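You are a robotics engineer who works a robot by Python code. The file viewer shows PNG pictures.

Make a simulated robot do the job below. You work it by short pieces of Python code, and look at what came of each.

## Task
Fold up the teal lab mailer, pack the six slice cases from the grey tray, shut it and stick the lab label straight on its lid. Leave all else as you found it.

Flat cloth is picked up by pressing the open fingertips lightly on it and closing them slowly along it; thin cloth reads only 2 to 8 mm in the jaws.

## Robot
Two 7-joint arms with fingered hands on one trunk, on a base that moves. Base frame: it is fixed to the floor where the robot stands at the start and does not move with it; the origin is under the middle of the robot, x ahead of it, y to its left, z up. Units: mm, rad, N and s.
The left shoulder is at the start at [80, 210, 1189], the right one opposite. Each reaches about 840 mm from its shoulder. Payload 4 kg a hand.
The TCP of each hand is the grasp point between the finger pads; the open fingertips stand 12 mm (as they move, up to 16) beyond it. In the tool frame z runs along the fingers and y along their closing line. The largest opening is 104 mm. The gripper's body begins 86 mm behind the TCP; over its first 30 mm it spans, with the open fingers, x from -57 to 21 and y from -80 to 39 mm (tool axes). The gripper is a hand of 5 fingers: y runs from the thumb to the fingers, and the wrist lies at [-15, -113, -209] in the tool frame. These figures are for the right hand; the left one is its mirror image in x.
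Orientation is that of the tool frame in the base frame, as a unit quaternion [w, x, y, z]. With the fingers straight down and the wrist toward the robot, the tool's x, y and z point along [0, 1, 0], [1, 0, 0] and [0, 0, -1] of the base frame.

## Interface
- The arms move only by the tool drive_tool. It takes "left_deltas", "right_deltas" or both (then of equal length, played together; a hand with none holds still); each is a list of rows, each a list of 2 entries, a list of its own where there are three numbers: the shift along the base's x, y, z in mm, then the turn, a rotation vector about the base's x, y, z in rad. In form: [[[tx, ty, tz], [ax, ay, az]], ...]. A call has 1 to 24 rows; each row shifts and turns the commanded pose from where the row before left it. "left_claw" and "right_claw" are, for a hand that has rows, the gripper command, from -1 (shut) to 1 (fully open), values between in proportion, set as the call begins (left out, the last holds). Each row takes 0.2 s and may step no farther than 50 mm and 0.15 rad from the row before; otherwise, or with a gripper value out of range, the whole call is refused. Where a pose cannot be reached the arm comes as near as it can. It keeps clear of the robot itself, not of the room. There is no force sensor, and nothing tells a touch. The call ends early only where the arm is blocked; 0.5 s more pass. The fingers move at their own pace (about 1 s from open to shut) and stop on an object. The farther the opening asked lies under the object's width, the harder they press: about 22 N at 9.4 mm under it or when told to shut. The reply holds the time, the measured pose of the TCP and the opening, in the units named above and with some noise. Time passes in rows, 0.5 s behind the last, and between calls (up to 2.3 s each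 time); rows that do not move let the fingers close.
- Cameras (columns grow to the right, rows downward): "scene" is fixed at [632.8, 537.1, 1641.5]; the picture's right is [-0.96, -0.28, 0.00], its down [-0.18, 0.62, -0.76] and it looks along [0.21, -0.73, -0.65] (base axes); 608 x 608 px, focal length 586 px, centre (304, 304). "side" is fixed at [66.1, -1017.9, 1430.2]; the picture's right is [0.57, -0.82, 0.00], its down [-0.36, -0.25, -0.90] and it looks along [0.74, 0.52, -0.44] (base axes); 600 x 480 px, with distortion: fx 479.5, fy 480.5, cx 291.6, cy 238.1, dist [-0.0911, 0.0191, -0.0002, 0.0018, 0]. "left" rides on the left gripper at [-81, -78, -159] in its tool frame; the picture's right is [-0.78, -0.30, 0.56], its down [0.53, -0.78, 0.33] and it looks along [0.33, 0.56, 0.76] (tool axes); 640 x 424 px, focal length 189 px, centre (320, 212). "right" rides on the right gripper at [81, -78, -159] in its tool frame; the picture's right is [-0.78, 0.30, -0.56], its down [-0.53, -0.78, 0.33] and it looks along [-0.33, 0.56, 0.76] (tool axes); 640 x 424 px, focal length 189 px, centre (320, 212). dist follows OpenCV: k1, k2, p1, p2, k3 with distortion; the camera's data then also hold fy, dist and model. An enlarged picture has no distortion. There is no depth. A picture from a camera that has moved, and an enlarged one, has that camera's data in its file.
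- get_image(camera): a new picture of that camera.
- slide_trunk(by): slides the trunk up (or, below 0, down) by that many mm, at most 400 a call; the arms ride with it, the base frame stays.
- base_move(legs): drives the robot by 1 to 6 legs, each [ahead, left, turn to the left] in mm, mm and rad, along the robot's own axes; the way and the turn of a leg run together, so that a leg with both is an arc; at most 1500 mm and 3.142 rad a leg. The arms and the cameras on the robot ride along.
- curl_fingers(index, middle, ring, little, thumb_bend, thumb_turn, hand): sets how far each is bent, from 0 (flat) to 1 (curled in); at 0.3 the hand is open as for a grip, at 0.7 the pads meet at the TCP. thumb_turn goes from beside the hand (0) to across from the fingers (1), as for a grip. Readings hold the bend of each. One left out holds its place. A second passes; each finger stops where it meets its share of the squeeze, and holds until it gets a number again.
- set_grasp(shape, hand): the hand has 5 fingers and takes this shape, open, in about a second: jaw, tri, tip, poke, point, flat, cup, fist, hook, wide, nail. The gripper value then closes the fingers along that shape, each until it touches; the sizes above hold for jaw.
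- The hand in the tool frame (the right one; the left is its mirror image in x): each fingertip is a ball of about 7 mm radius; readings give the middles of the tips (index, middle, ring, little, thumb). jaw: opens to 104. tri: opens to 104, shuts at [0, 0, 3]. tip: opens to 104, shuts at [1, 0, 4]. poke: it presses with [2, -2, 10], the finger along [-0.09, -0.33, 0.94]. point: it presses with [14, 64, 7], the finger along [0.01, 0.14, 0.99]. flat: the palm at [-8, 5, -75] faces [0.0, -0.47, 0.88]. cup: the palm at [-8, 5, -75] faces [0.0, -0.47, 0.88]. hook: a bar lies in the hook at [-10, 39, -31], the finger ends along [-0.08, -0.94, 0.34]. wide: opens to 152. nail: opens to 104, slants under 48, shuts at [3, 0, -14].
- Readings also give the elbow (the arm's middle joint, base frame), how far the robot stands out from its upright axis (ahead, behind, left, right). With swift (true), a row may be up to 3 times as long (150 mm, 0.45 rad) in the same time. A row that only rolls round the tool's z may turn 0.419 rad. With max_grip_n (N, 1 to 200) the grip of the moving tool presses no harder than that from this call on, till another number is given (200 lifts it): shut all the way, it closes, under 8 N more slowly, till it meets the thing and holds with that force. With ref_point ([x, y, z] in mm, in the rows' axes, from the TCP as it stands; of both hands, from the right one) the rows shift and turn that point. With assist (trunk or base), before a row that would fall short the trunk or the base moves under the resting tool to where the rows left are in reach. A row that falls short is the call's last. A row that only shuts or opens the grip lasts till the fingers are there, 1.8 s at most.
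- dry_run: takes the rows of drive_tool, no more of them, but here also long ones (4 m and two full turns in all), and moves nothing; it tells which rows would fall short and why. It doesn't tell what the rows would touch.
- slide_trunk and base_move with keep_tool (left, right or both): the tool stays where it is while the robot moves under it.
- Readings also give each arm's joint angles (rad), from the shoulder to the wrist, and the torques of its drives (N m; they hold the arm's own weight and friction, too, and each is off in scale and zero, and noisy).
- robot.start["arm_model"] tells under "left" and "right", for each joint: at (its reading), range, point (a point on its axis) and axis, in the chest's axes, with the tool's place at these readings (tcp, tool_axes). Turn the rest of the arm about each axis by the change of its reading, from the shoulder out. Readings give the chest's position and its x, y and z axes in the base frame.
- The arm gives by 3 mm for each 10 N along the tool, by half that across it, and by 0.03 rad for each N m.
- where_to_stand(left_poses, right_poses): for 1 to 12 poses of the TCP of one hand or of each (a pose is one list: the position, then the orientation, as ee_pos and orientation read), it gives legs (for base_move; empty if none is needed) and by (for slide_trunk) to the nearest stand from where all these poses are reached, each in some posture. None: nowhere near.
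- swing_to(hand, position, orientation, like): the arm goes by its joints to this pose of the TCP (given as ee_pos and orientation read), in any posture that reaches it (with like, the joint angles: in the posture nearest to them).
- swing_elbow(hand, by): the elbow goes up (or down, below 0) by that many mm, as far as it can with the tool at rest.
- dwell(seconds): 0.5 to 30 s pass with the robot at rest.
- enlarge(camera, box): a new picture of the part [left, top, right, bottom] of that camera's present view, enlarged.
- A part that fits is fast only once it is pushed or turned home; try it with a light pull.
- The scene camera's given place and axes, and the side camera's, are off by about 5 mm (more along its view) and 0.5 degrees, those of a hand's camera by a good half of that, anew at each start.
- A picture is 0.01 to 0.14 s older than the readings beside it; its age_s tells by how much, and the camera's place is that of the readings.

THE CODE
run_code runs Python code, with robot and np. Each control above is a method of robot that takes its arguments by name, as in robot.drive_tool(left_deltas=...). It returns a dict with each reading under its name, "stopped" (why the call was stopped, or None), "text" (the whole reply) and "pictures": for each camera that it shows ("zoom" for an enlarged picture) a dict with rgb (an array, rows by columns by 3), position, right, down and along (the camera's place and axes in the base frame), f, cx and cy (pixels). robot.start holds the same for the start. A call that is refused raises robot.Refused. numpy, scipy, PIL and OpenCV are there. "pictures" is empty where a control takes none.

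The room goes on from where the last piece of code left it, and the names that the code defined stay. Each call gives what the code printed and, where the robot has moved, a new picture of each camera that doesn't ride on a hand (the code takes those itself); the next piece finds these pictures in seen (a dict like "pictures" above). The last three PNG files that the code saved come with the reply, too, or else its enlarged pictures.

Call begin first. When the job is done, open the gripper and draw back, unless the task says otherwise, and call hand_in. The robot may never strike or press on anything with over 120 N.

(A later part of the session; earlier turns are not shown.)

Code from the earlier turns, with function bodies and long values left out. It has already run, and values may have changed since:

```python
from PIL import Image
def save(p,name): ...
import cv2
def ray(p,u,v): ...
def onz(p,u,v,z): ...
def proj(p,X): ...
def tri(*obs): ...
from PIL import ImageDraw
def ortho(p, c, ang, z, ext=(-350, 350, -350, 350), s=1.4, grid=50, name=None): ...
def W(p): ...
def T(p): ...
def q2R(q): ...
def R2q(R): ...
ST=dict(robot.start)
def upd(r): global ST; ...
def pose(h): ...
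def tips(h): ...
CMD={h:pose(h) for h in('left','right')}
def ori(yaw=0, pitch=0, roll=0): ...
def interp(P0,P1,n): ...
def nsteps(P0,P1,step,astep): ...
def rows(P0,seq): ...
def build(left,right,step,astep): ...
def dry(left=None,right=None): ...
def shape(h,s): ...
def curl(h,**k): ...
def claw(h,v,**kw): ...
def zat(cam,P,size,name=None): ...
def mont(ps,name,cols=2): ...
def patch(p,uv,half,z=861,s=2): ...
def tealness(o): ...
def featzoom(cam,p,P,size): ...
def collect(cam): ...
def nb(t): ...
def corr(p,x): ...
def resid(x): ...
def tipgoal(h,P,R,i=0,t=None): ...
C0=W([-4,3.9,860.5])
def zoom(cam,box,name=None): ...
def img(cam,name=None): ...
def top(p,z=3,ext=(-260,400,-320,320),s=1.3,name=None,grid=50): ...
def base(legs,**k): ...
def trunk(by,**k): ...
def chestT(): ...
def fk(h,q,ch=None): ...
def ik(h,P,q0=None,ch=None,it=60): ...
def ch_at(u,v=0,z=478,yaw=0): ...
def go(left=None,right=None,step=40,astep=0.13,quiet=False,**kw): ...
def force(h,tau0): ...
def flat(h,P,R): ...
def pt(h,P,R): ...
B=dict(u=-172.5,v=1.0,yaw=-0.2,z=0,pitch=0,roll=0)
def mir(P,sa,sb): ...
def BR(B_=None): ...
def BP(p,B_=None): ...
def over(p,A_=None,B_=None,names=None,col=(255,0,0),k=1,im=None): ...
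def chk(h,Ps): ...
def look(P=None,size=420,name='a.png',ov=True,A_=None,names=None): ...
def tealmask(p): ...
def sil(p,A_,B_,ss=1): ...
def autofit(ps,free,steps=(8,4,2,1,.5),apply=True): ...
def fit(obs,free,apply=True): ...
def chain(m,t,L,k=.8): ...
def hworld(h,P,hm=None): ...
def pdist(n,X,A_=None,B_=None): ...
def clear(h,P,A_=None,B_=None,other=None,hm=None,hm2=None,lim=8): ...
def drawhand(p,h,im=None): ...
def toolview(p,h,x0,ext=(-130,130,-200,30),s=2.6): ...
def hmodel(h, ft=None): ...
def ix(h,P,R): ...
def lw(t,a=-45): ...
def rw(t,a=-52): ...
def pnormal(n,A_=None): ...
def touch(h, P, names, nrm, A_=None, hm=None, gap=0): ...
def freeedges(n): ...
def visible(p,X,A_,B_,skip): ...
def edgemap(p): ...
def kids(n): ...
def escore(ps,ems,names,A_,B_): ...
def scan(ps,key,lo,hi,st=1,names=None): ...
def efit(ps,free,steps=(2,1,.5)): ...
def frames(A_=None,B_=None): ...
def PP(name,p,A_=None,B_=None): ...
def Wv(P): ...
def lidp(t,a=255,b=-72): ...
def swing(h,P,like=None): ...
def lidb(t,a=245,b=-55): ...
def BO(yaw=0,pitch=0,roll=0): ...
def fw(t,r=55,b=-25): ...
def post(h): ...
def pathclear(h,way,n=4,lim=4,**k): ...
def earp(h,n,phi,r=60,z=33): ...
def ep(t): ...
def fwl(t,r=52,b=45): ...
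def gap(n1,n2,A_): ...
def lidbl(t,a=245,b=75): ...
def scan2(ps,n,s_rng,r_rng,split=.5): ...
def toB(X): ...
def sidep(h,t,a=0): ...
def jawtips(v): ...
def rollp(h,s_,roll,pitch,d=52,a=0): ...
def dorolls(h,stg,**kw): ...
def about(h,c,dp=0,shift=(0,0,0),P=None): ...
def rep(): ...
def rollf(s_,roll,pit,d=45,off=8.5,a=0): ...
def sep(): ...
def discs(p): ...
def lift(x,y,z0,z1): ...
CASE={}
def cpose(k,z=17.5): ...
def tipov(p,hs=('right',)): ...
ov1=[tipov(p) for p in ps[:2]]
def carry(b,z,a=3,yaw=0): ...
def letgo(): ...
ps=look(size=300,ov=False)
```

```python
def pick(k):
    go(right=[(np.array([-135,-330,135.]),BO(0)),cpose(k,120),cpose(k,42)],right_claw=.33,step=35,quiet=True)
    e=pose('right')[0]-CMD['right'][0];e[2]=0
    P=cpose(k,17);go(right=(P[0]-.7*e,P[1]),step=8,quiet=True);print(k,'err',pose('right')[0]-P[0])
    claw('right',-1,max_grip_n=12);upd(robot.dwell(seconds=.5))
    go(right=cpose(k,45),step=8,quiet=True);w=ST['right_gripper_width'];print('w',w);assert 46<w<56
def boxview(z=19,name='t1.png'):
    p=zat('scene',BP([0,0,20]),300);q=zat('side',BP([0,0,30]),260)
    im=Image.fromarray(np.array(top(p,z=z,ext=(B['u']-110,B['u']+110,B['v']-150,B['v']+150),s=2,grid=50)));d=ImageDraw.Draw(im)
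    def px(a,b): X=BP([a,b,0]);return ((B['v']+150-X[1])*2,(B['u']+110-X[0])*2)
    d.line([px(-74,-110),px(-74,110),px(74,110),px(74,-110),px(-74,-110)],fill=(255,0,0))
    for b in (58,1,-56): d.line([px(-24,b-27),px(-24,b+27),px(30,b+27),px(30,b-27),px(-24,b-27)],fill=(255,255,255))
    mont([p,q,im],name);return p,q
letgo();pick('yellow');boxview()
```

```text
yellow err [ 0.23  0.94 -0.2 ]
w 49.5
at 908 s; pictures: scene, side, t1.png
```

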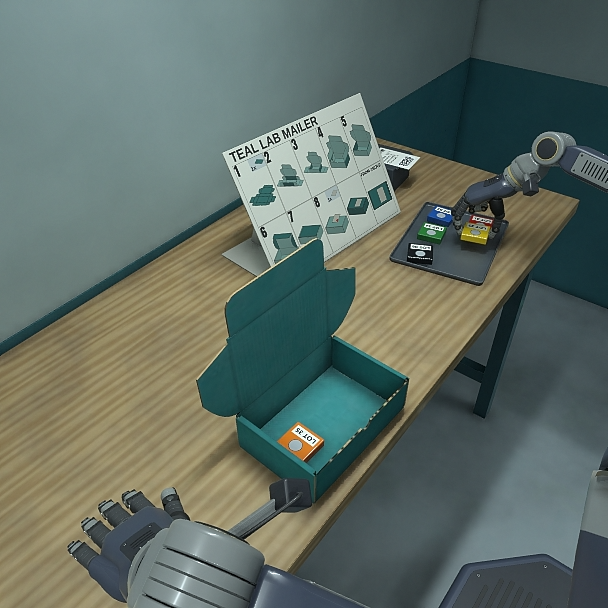

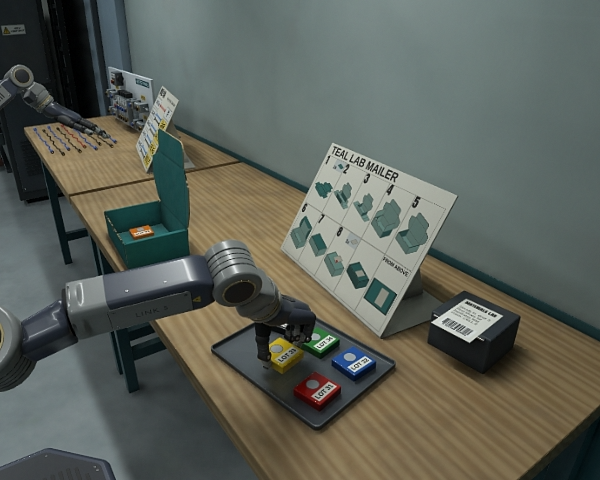

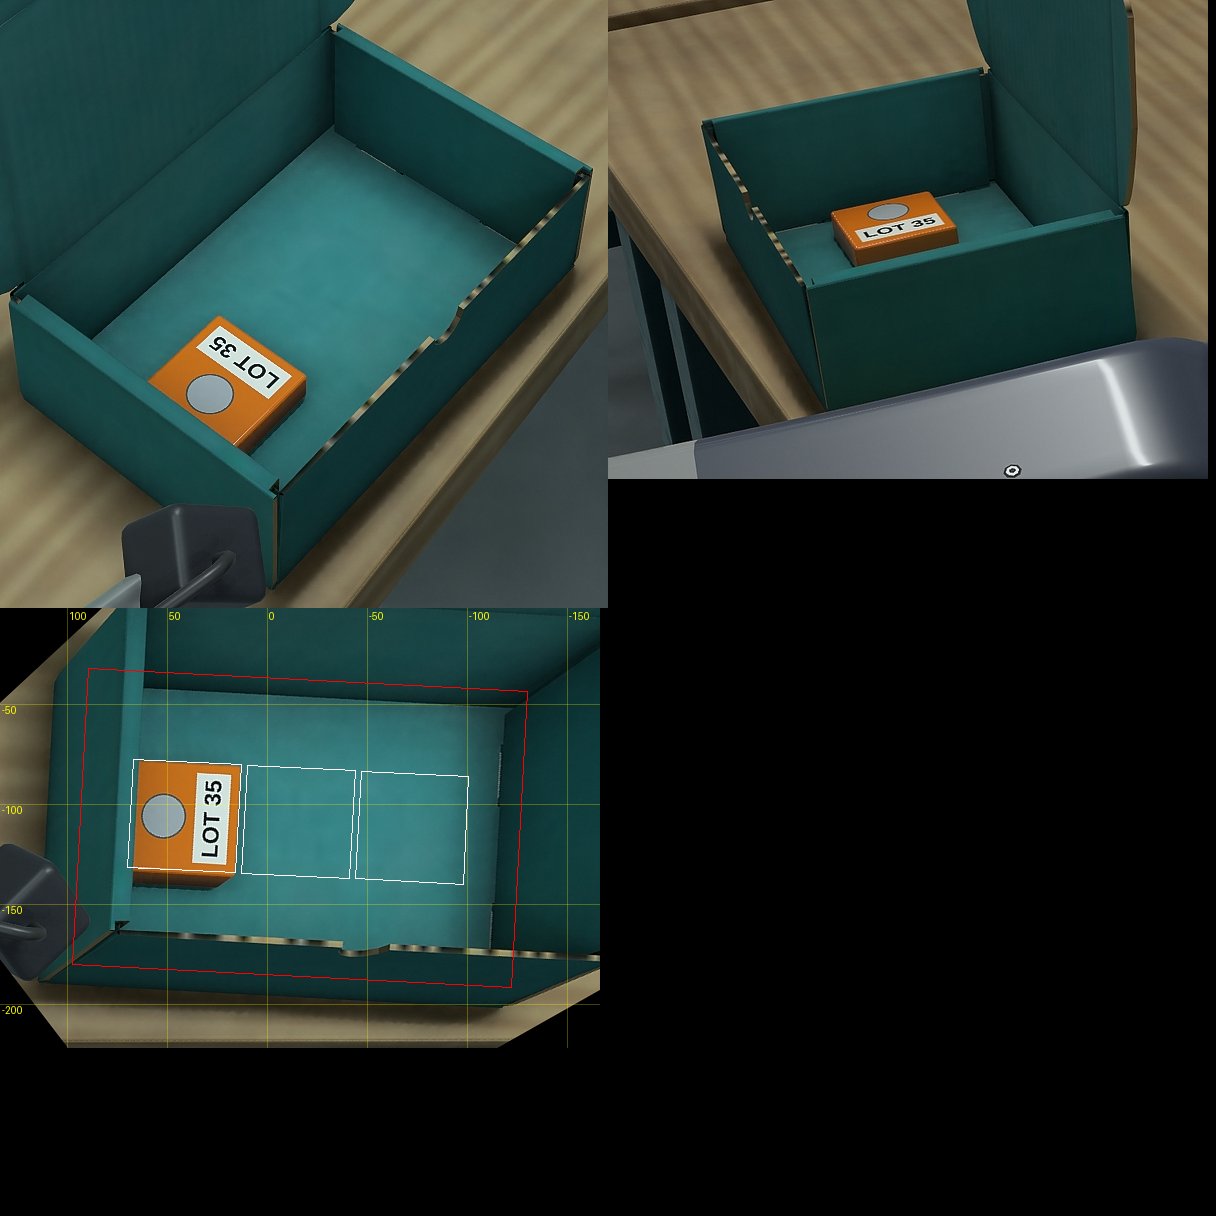

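```python
carry(.5,15.5);letgo();pick('red');boxview(name='t1.png')
```

```text
path: clear
w 49.5
right at [-110.21  -15.4    16.1 ] err [-0.71  0.99  0.6 ] aerr [-0.1 -0.1 -0.1] w 49.5
red err [-1.16 -0.72  1.3 ]
w 50.1
at 931 s; pictures: scene, side, t1.png
```

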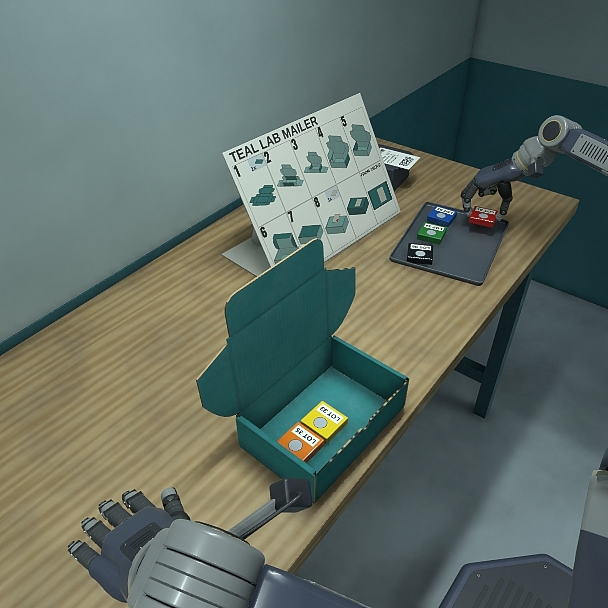

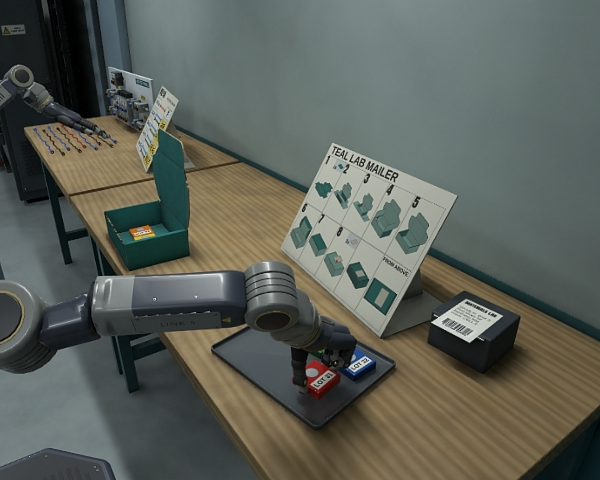

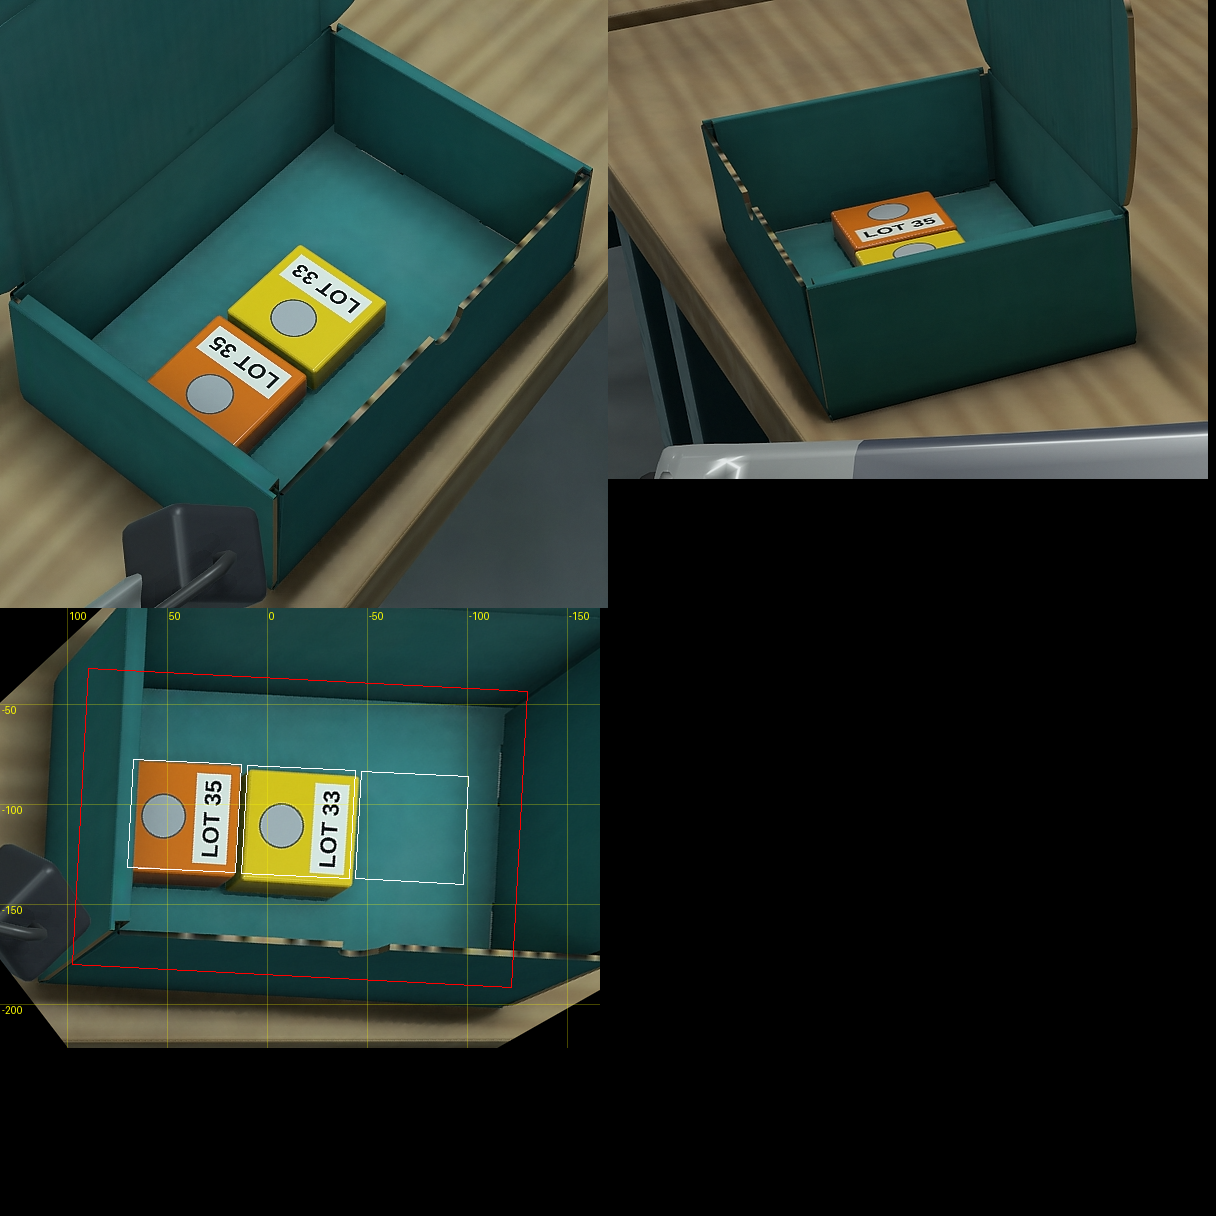

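```python
carry(-57,16,a=3)
ps=look(P=BP([0,-50,40]),size=260,ov=False)
```

```text
path: clear
w 49.7
right at [-112.04  -74.27   18.4 ] err [-0.11  0.03  2.4 ] aerr [0.2 0.  0.1] w 50.0
at 941 s; pictures: scene, side, a.png
```

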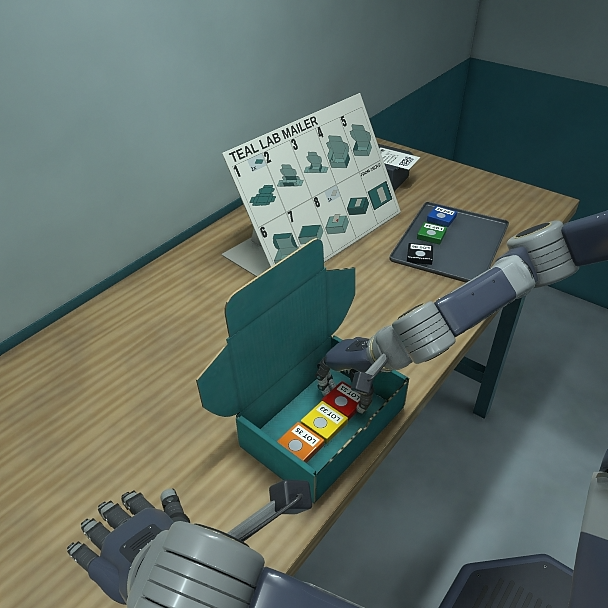

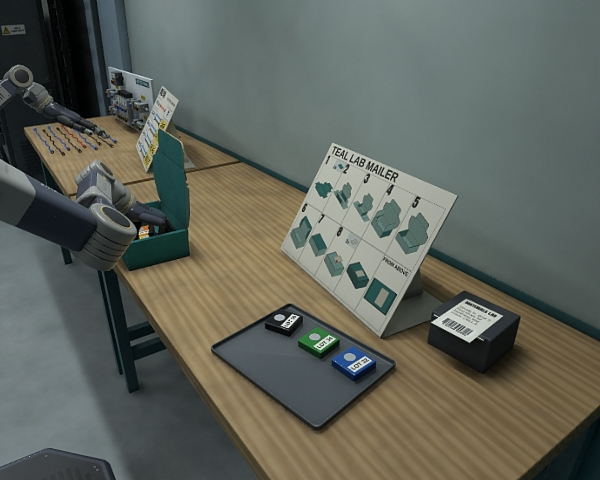

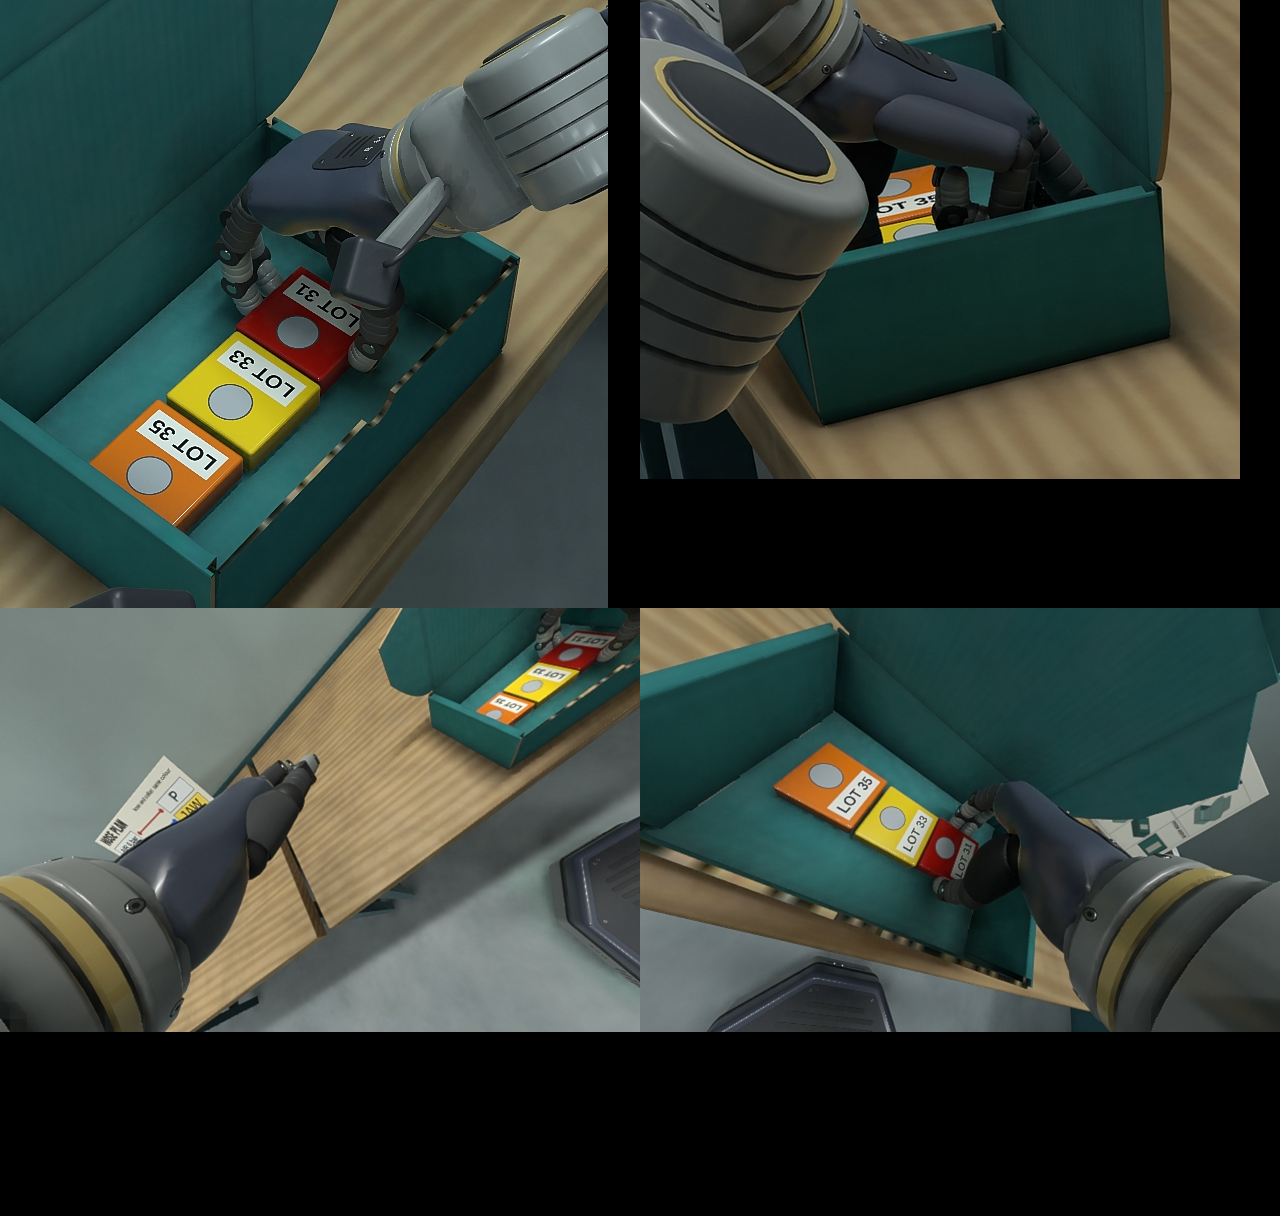

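```python
letgo();pick('black');p,q=boxview(name='t1.png')
dp=discs2=None
def discs(p,lo=200,hi=3000):
    im=p['rgb'].astype(float);g=im.mean(2);sat=im.max(2)-im.min(2)
    m=((g>90)&(sat<30)&(im[...,2]>im[...,0]+2)).astype(np.uint8);m=cv2.morphologyEx(m,cv2.MORPH_OPEN,np.ones((5,5)))
    n,l,s,c=cv2.connectedComponentsWithStats(m);return [(c[i],s[i,4]) for i in range(1,n) if lo<s[i,4]<hi and s[i,4]>.65*s[i,2]*s[i,3]]
for x in (p,q):
    print([(c.round(1),s,toB(T(onz(x,*c,C0[2]+19)))) for c,s in discs(x)])
```

```text
black err [-0.89  1.05  0.1 ]
w 50.5
[(array([363.8, 241.3]), np.int32(1080), array([  4.09, -50.26,  19.  ])), (array([295.2, 313.8]), np.int32(1196), array([ 1.61,  6.81, 19.  ])), (array([212.3, 389.9]), np.int32(1337), array([ 3.01, 66.  , 19.  ]))]
[(array([281.5, 212.7]), np.int32(382), array([ 2.68, 69.01, 19.  ])), (array([165.1, 384.9]), np.int32(380), array([ -98.59, -101.14,   19.  ]))]
at 954 s; pictures: scene, side, t1.png
```

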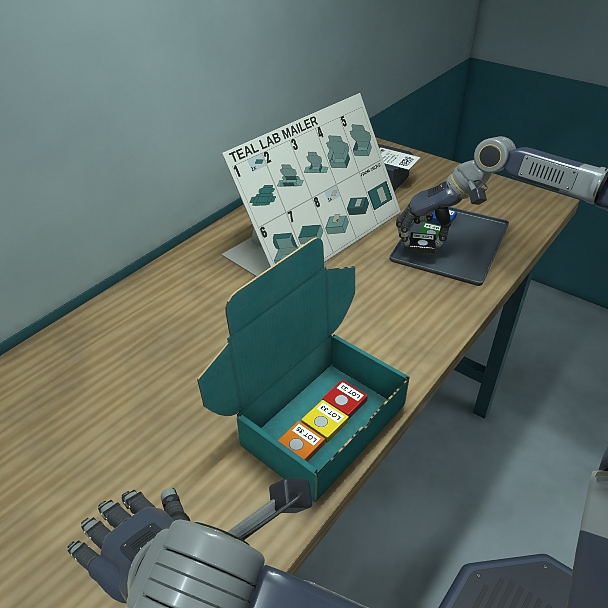

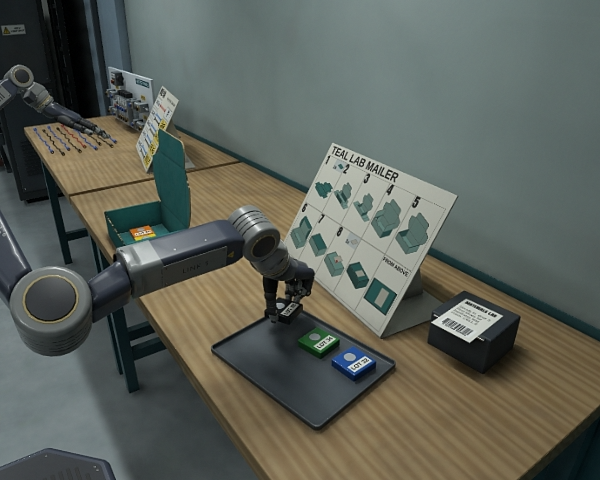

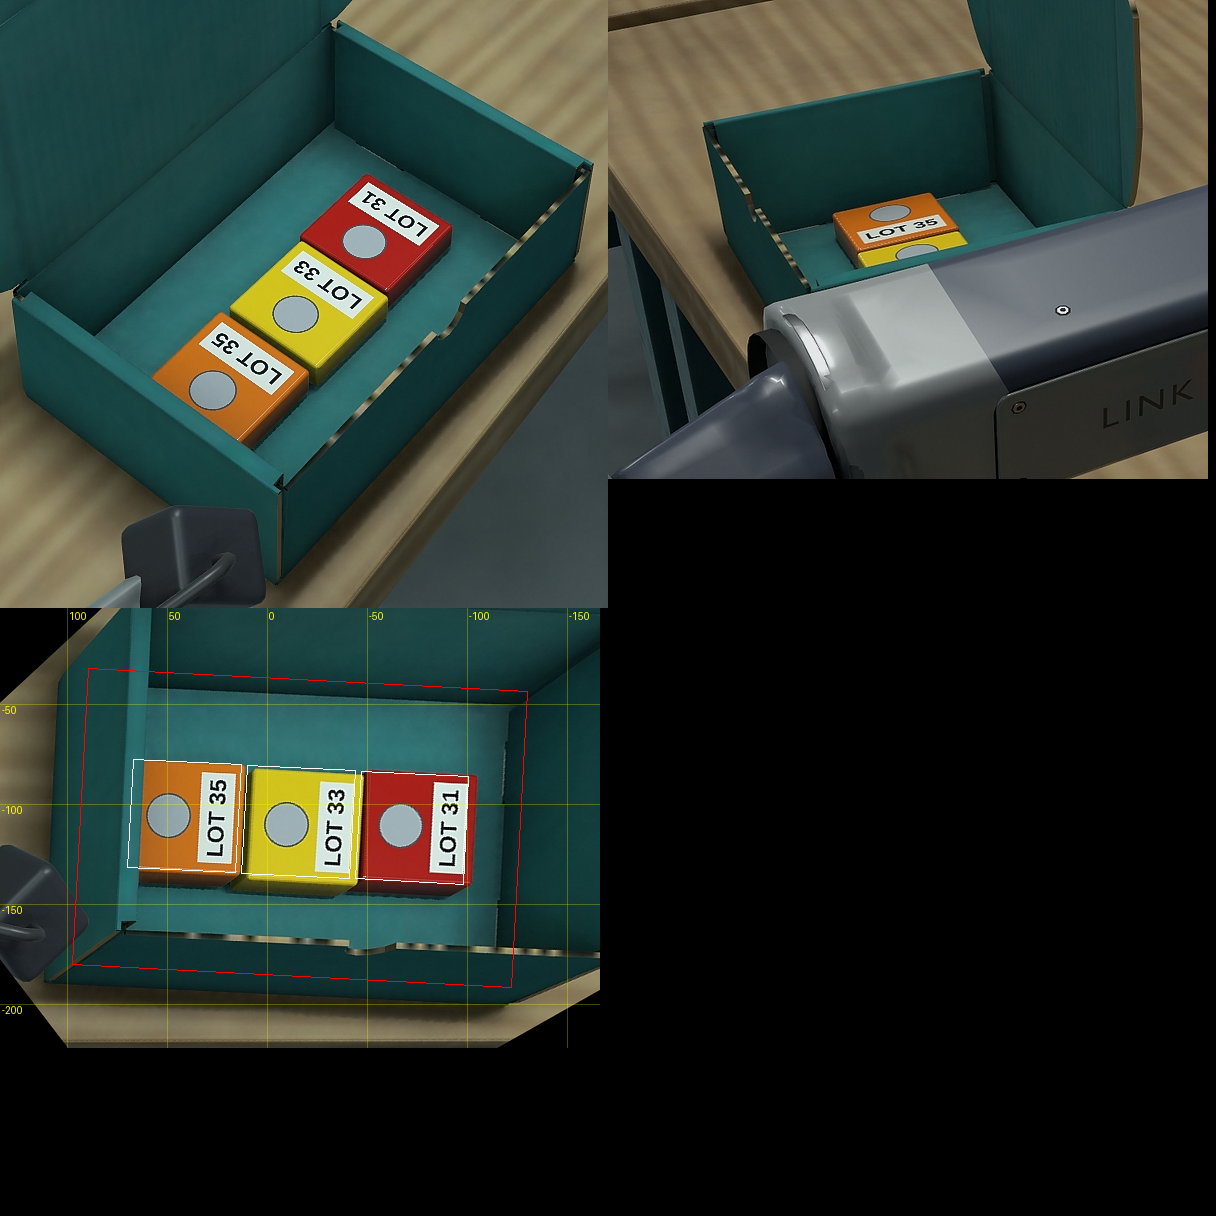

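```python
ps=look(ov=False);efit(ps[:3],['u','v','yaw'])
carry(57,32.5);letgo();pick('green');carry(0,32.5);letgo();pick('blue');boxview(z=37)
```

```text
{'u': -111.5, 'v': -19.0, 'yaw': -2.5} 170
path: clear
w 49.9
right at [-107.01   36.27   33.4 ] err [-0.47 -1.89  0.9 ] aerr [-0.   0.2 -0.1] w 49.9
green err [-0.92  0.18 -0.2 ]
w 50.5
path: clear
w 48.6
right at [-108.63  -18.97   38.1 ] err [0.48 0.24 5.6 ] aerr [ 0.  -0.2 -0.3] w 49.5
blue err [0.73 0.8  0.8 ]
w 49.3
at 998 s; pictures: scene, side, a.png, t1.png
```

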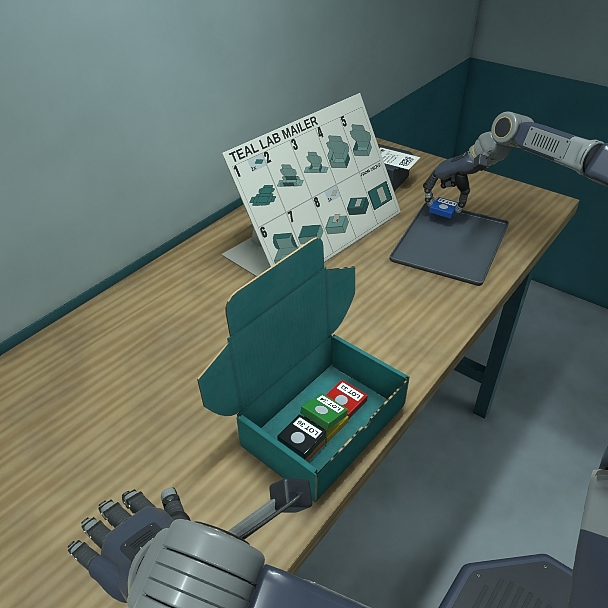

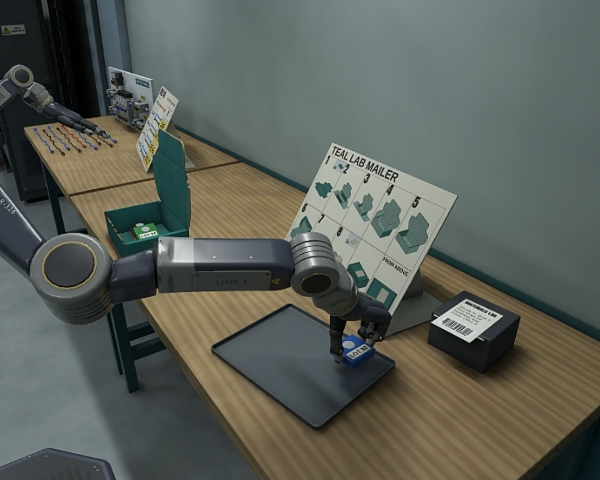

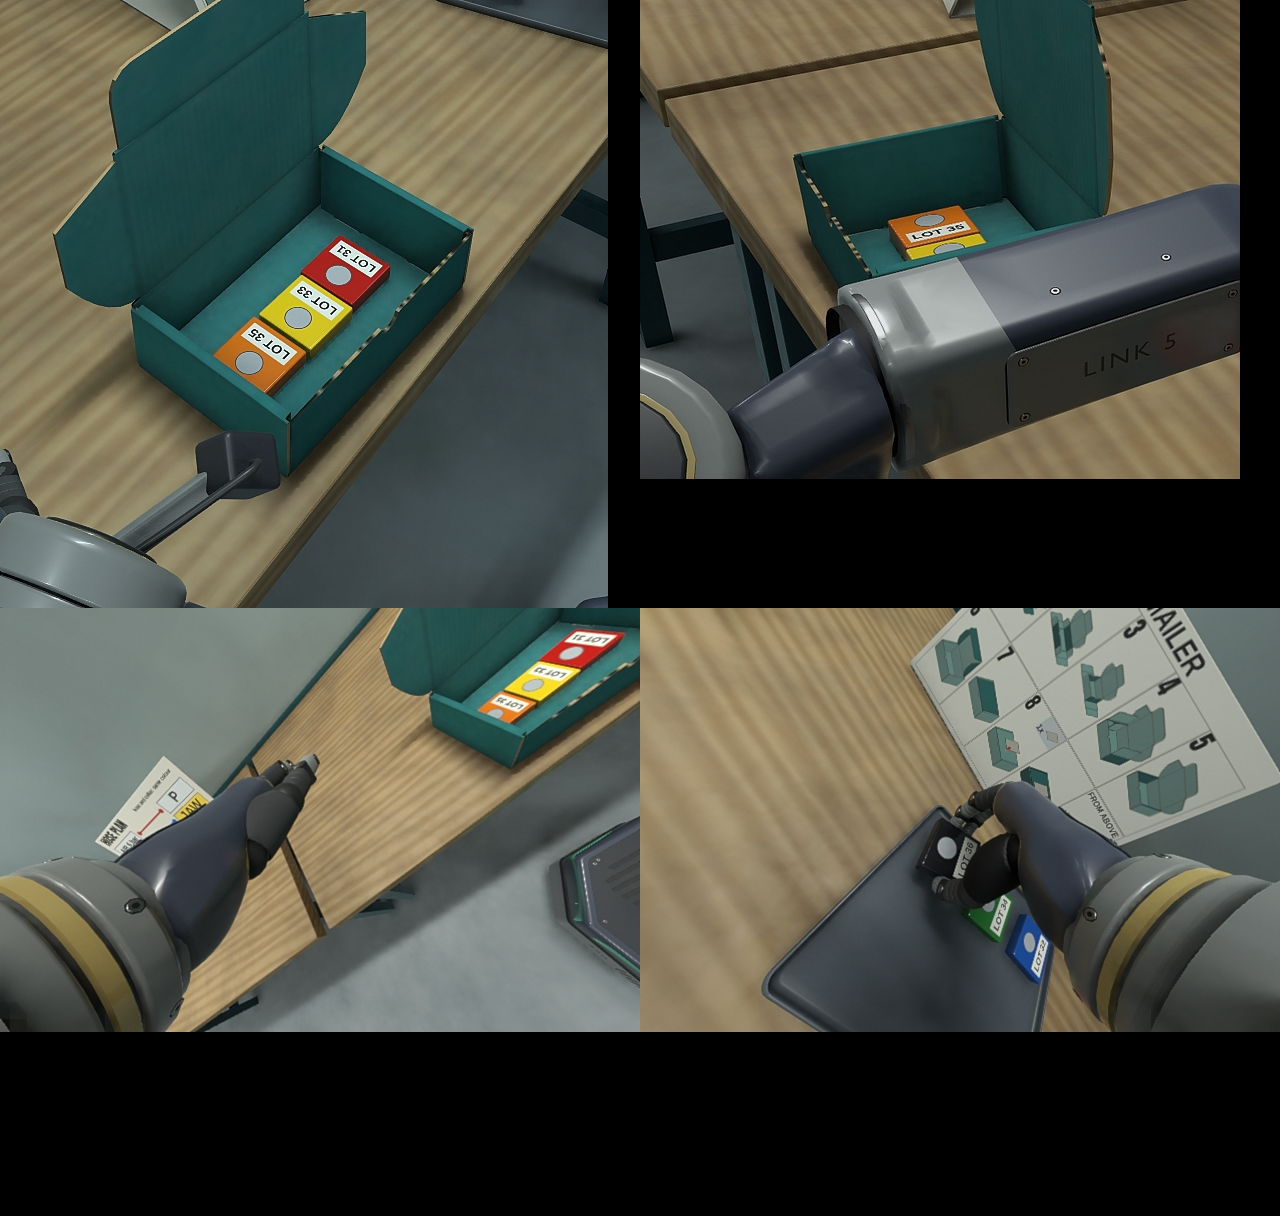

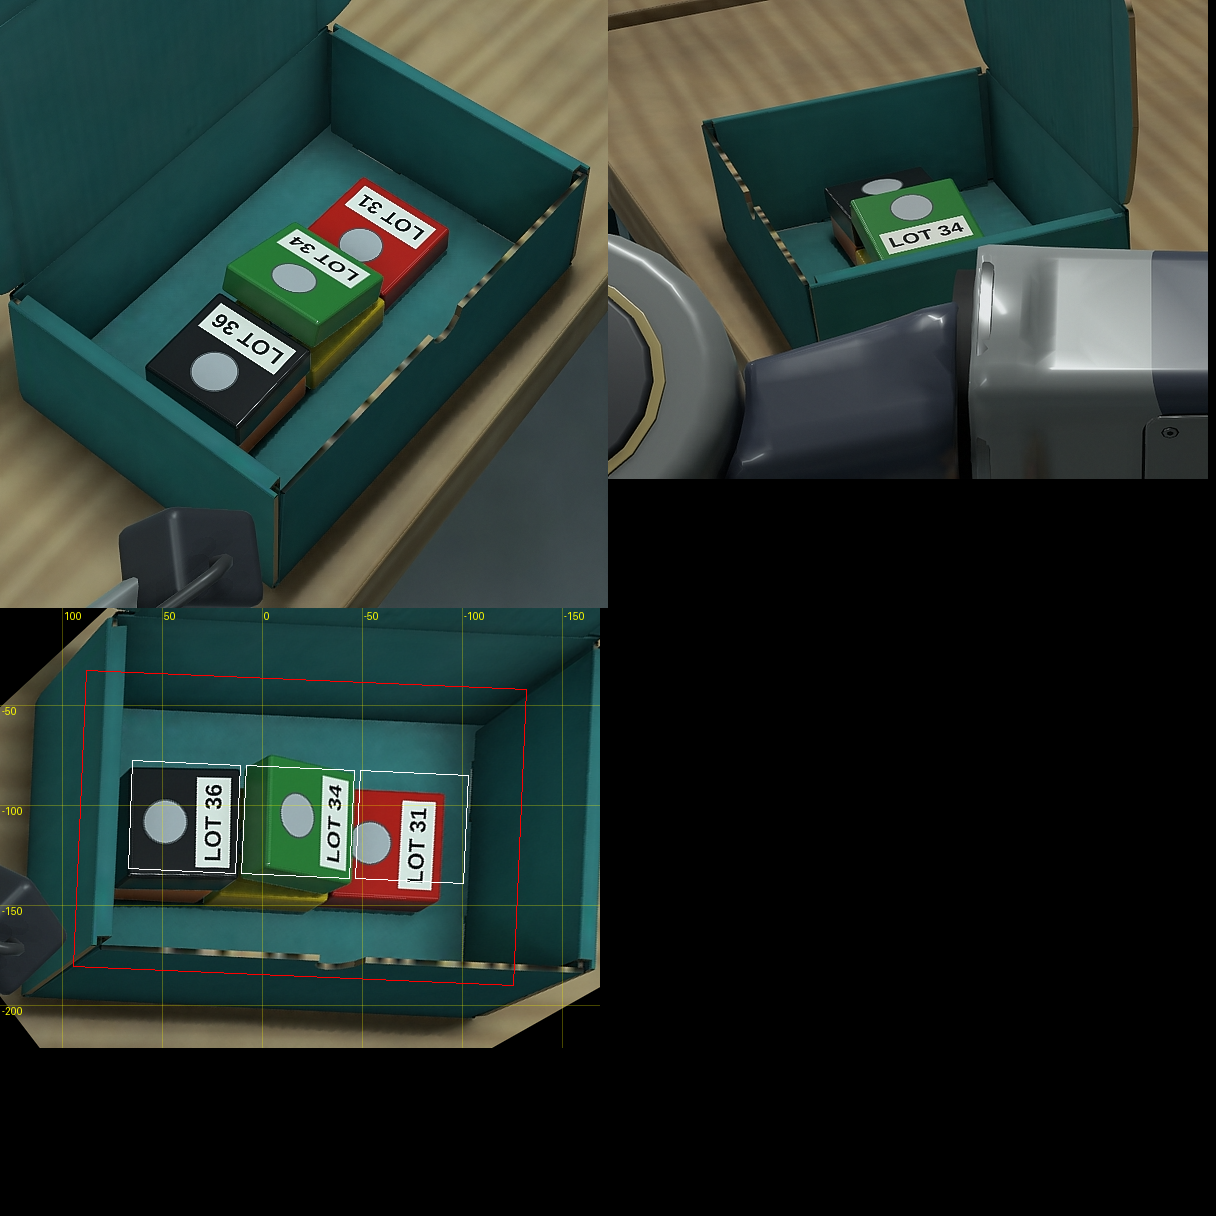

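```python
go(right=cpose('blue',17.5),step=8,quiet=True);letgo()
Rg=BO(0,0,18);cg=BP([2.5,3.6,36.6]);Pg=cg-Rg.apply([0,0,3.5])
go(right=[(np.array([-135,-330,135.]),BO(0)),(BP([-12,0,130]),BO(0)),(Pg+[0,0,50],Rg)],right_claw=.4,step=35,quiet=True)
go(right=(Pg,Rg),step=10);print(toB(tips('right')))
claw('right',-1,max_grip_n=12);upd(robot.dwell(seconds=.5));print(ST['right_gripper_width'])
go(right=[(Pg+[0,-2,22],Rg),(BP([3,-2,62]),BO(0))],step=8,astep=.06)
ps=look(P=BP([0,0,40]),size=220,ov=False)
```

```text
right at [-108.82  -16.8    39.3 ] err [ 0.07 -0.2  -0.63] aerr [-0.1 -0.1 -0.2] w 72.6
[[ 46.52  11.71  38.5 ]
 [ 44.98  -4.37  32.35]
 [ -4.37 -38.01  84.15]
 [ -6.02 -51.28  87.53]
 [-41.41   3.36  35.8 ]]
49.5
right at [-108.55  -19.16   61.6 ] err [ 0.04  1.97 -0.4 ] aerr [-0.1  0.1 -0.1] w 49.5
at 1014 s; pictures: scene, side, a.png
```

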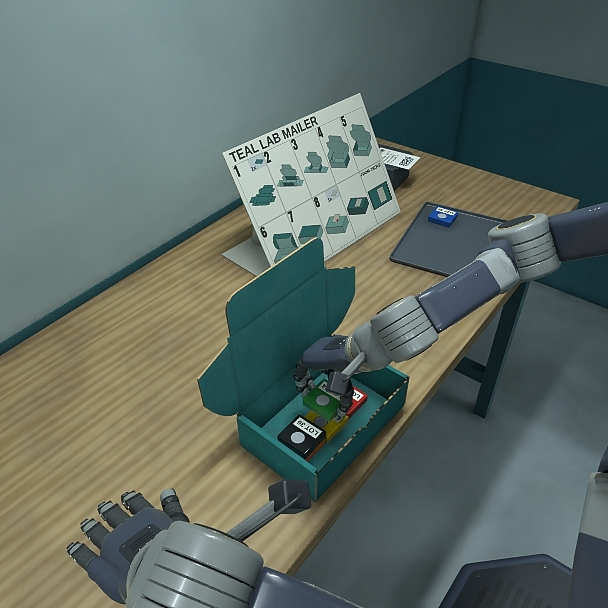

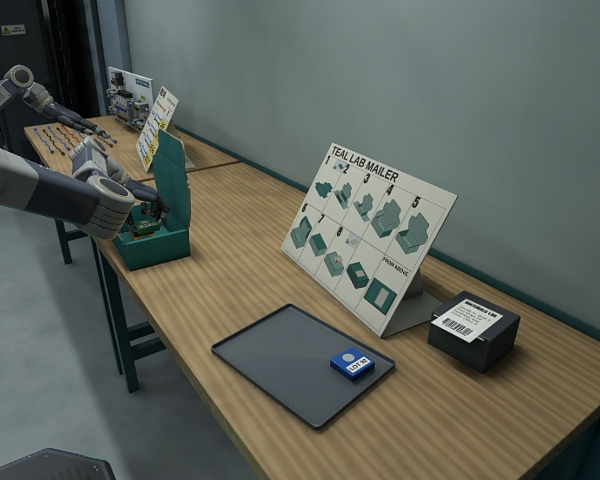

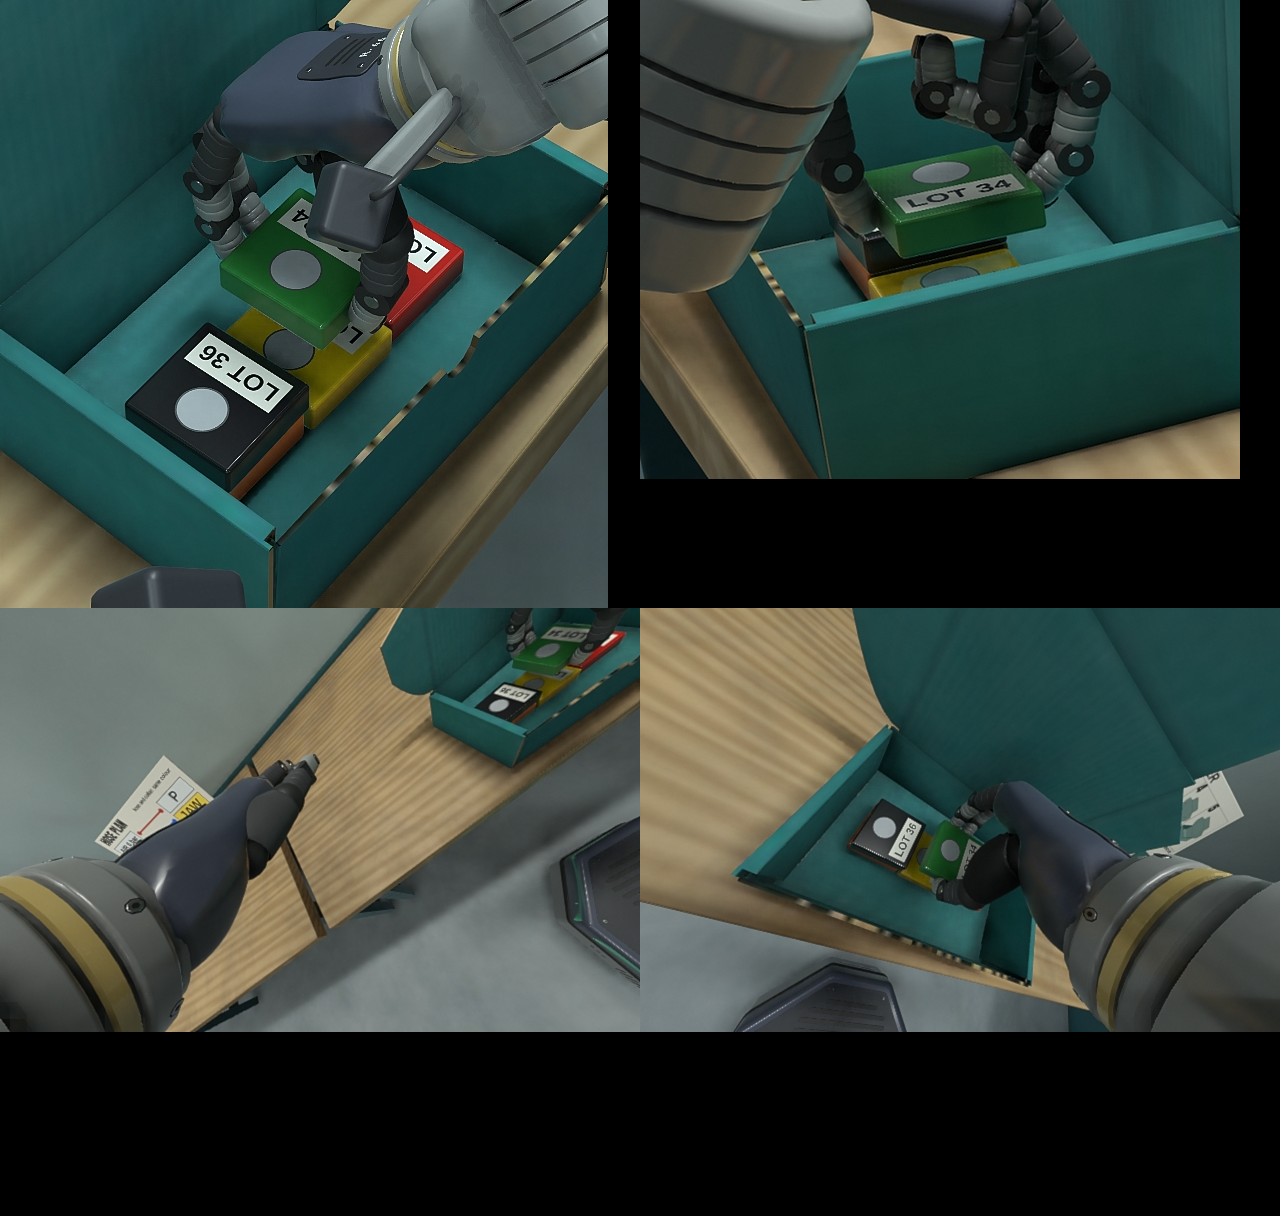

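```python
go(right=[(BP([3,-7,50]),BO(0)),(BP([3,-7,34]),BO(0))],step=6)
go(right=(BP([3,0,32.5]),BO(0)),step=3)
letgo();pick('blue');boxview(z=37,name='t0.png')
carry(-62,34.5);go(right=(BP([3,-56.5,32.5]),BO(0)),step=3)
letgo()
go(right=(np.array([-170,-330,160.]),BO(0)),step=35,quiet=True);boxview(z=37)
```

```text
right at [-108.06  -26.58   32.6 ] err [ 0.75 -0.45 -1.4 ] aerr [-0.1  0.1 -0. ] w 49.5
right at [-108.47  -19.66   32.1 ] err [ 0.03 -0.53 -0.4 ] aerr [ 0.1  0.1 -0. ] w 49.5
blue err [-1.53 -1.14 -0.2 ]
w 50.4
path: clear
w 49.3
right at [-111.6   -80.74   34.  ] err [ 1.1   0.32 -0.5 ] aerr [-0.1  0.1 -0. ] w 49.4
right at [-109.31  -75.25   31.7 ] err [ 1.71  0.33 -0.8 ] aerr [0. 0. 0.] w 49.7
at 1046 s; pictures: scene, side, t0.png, t1.png
```

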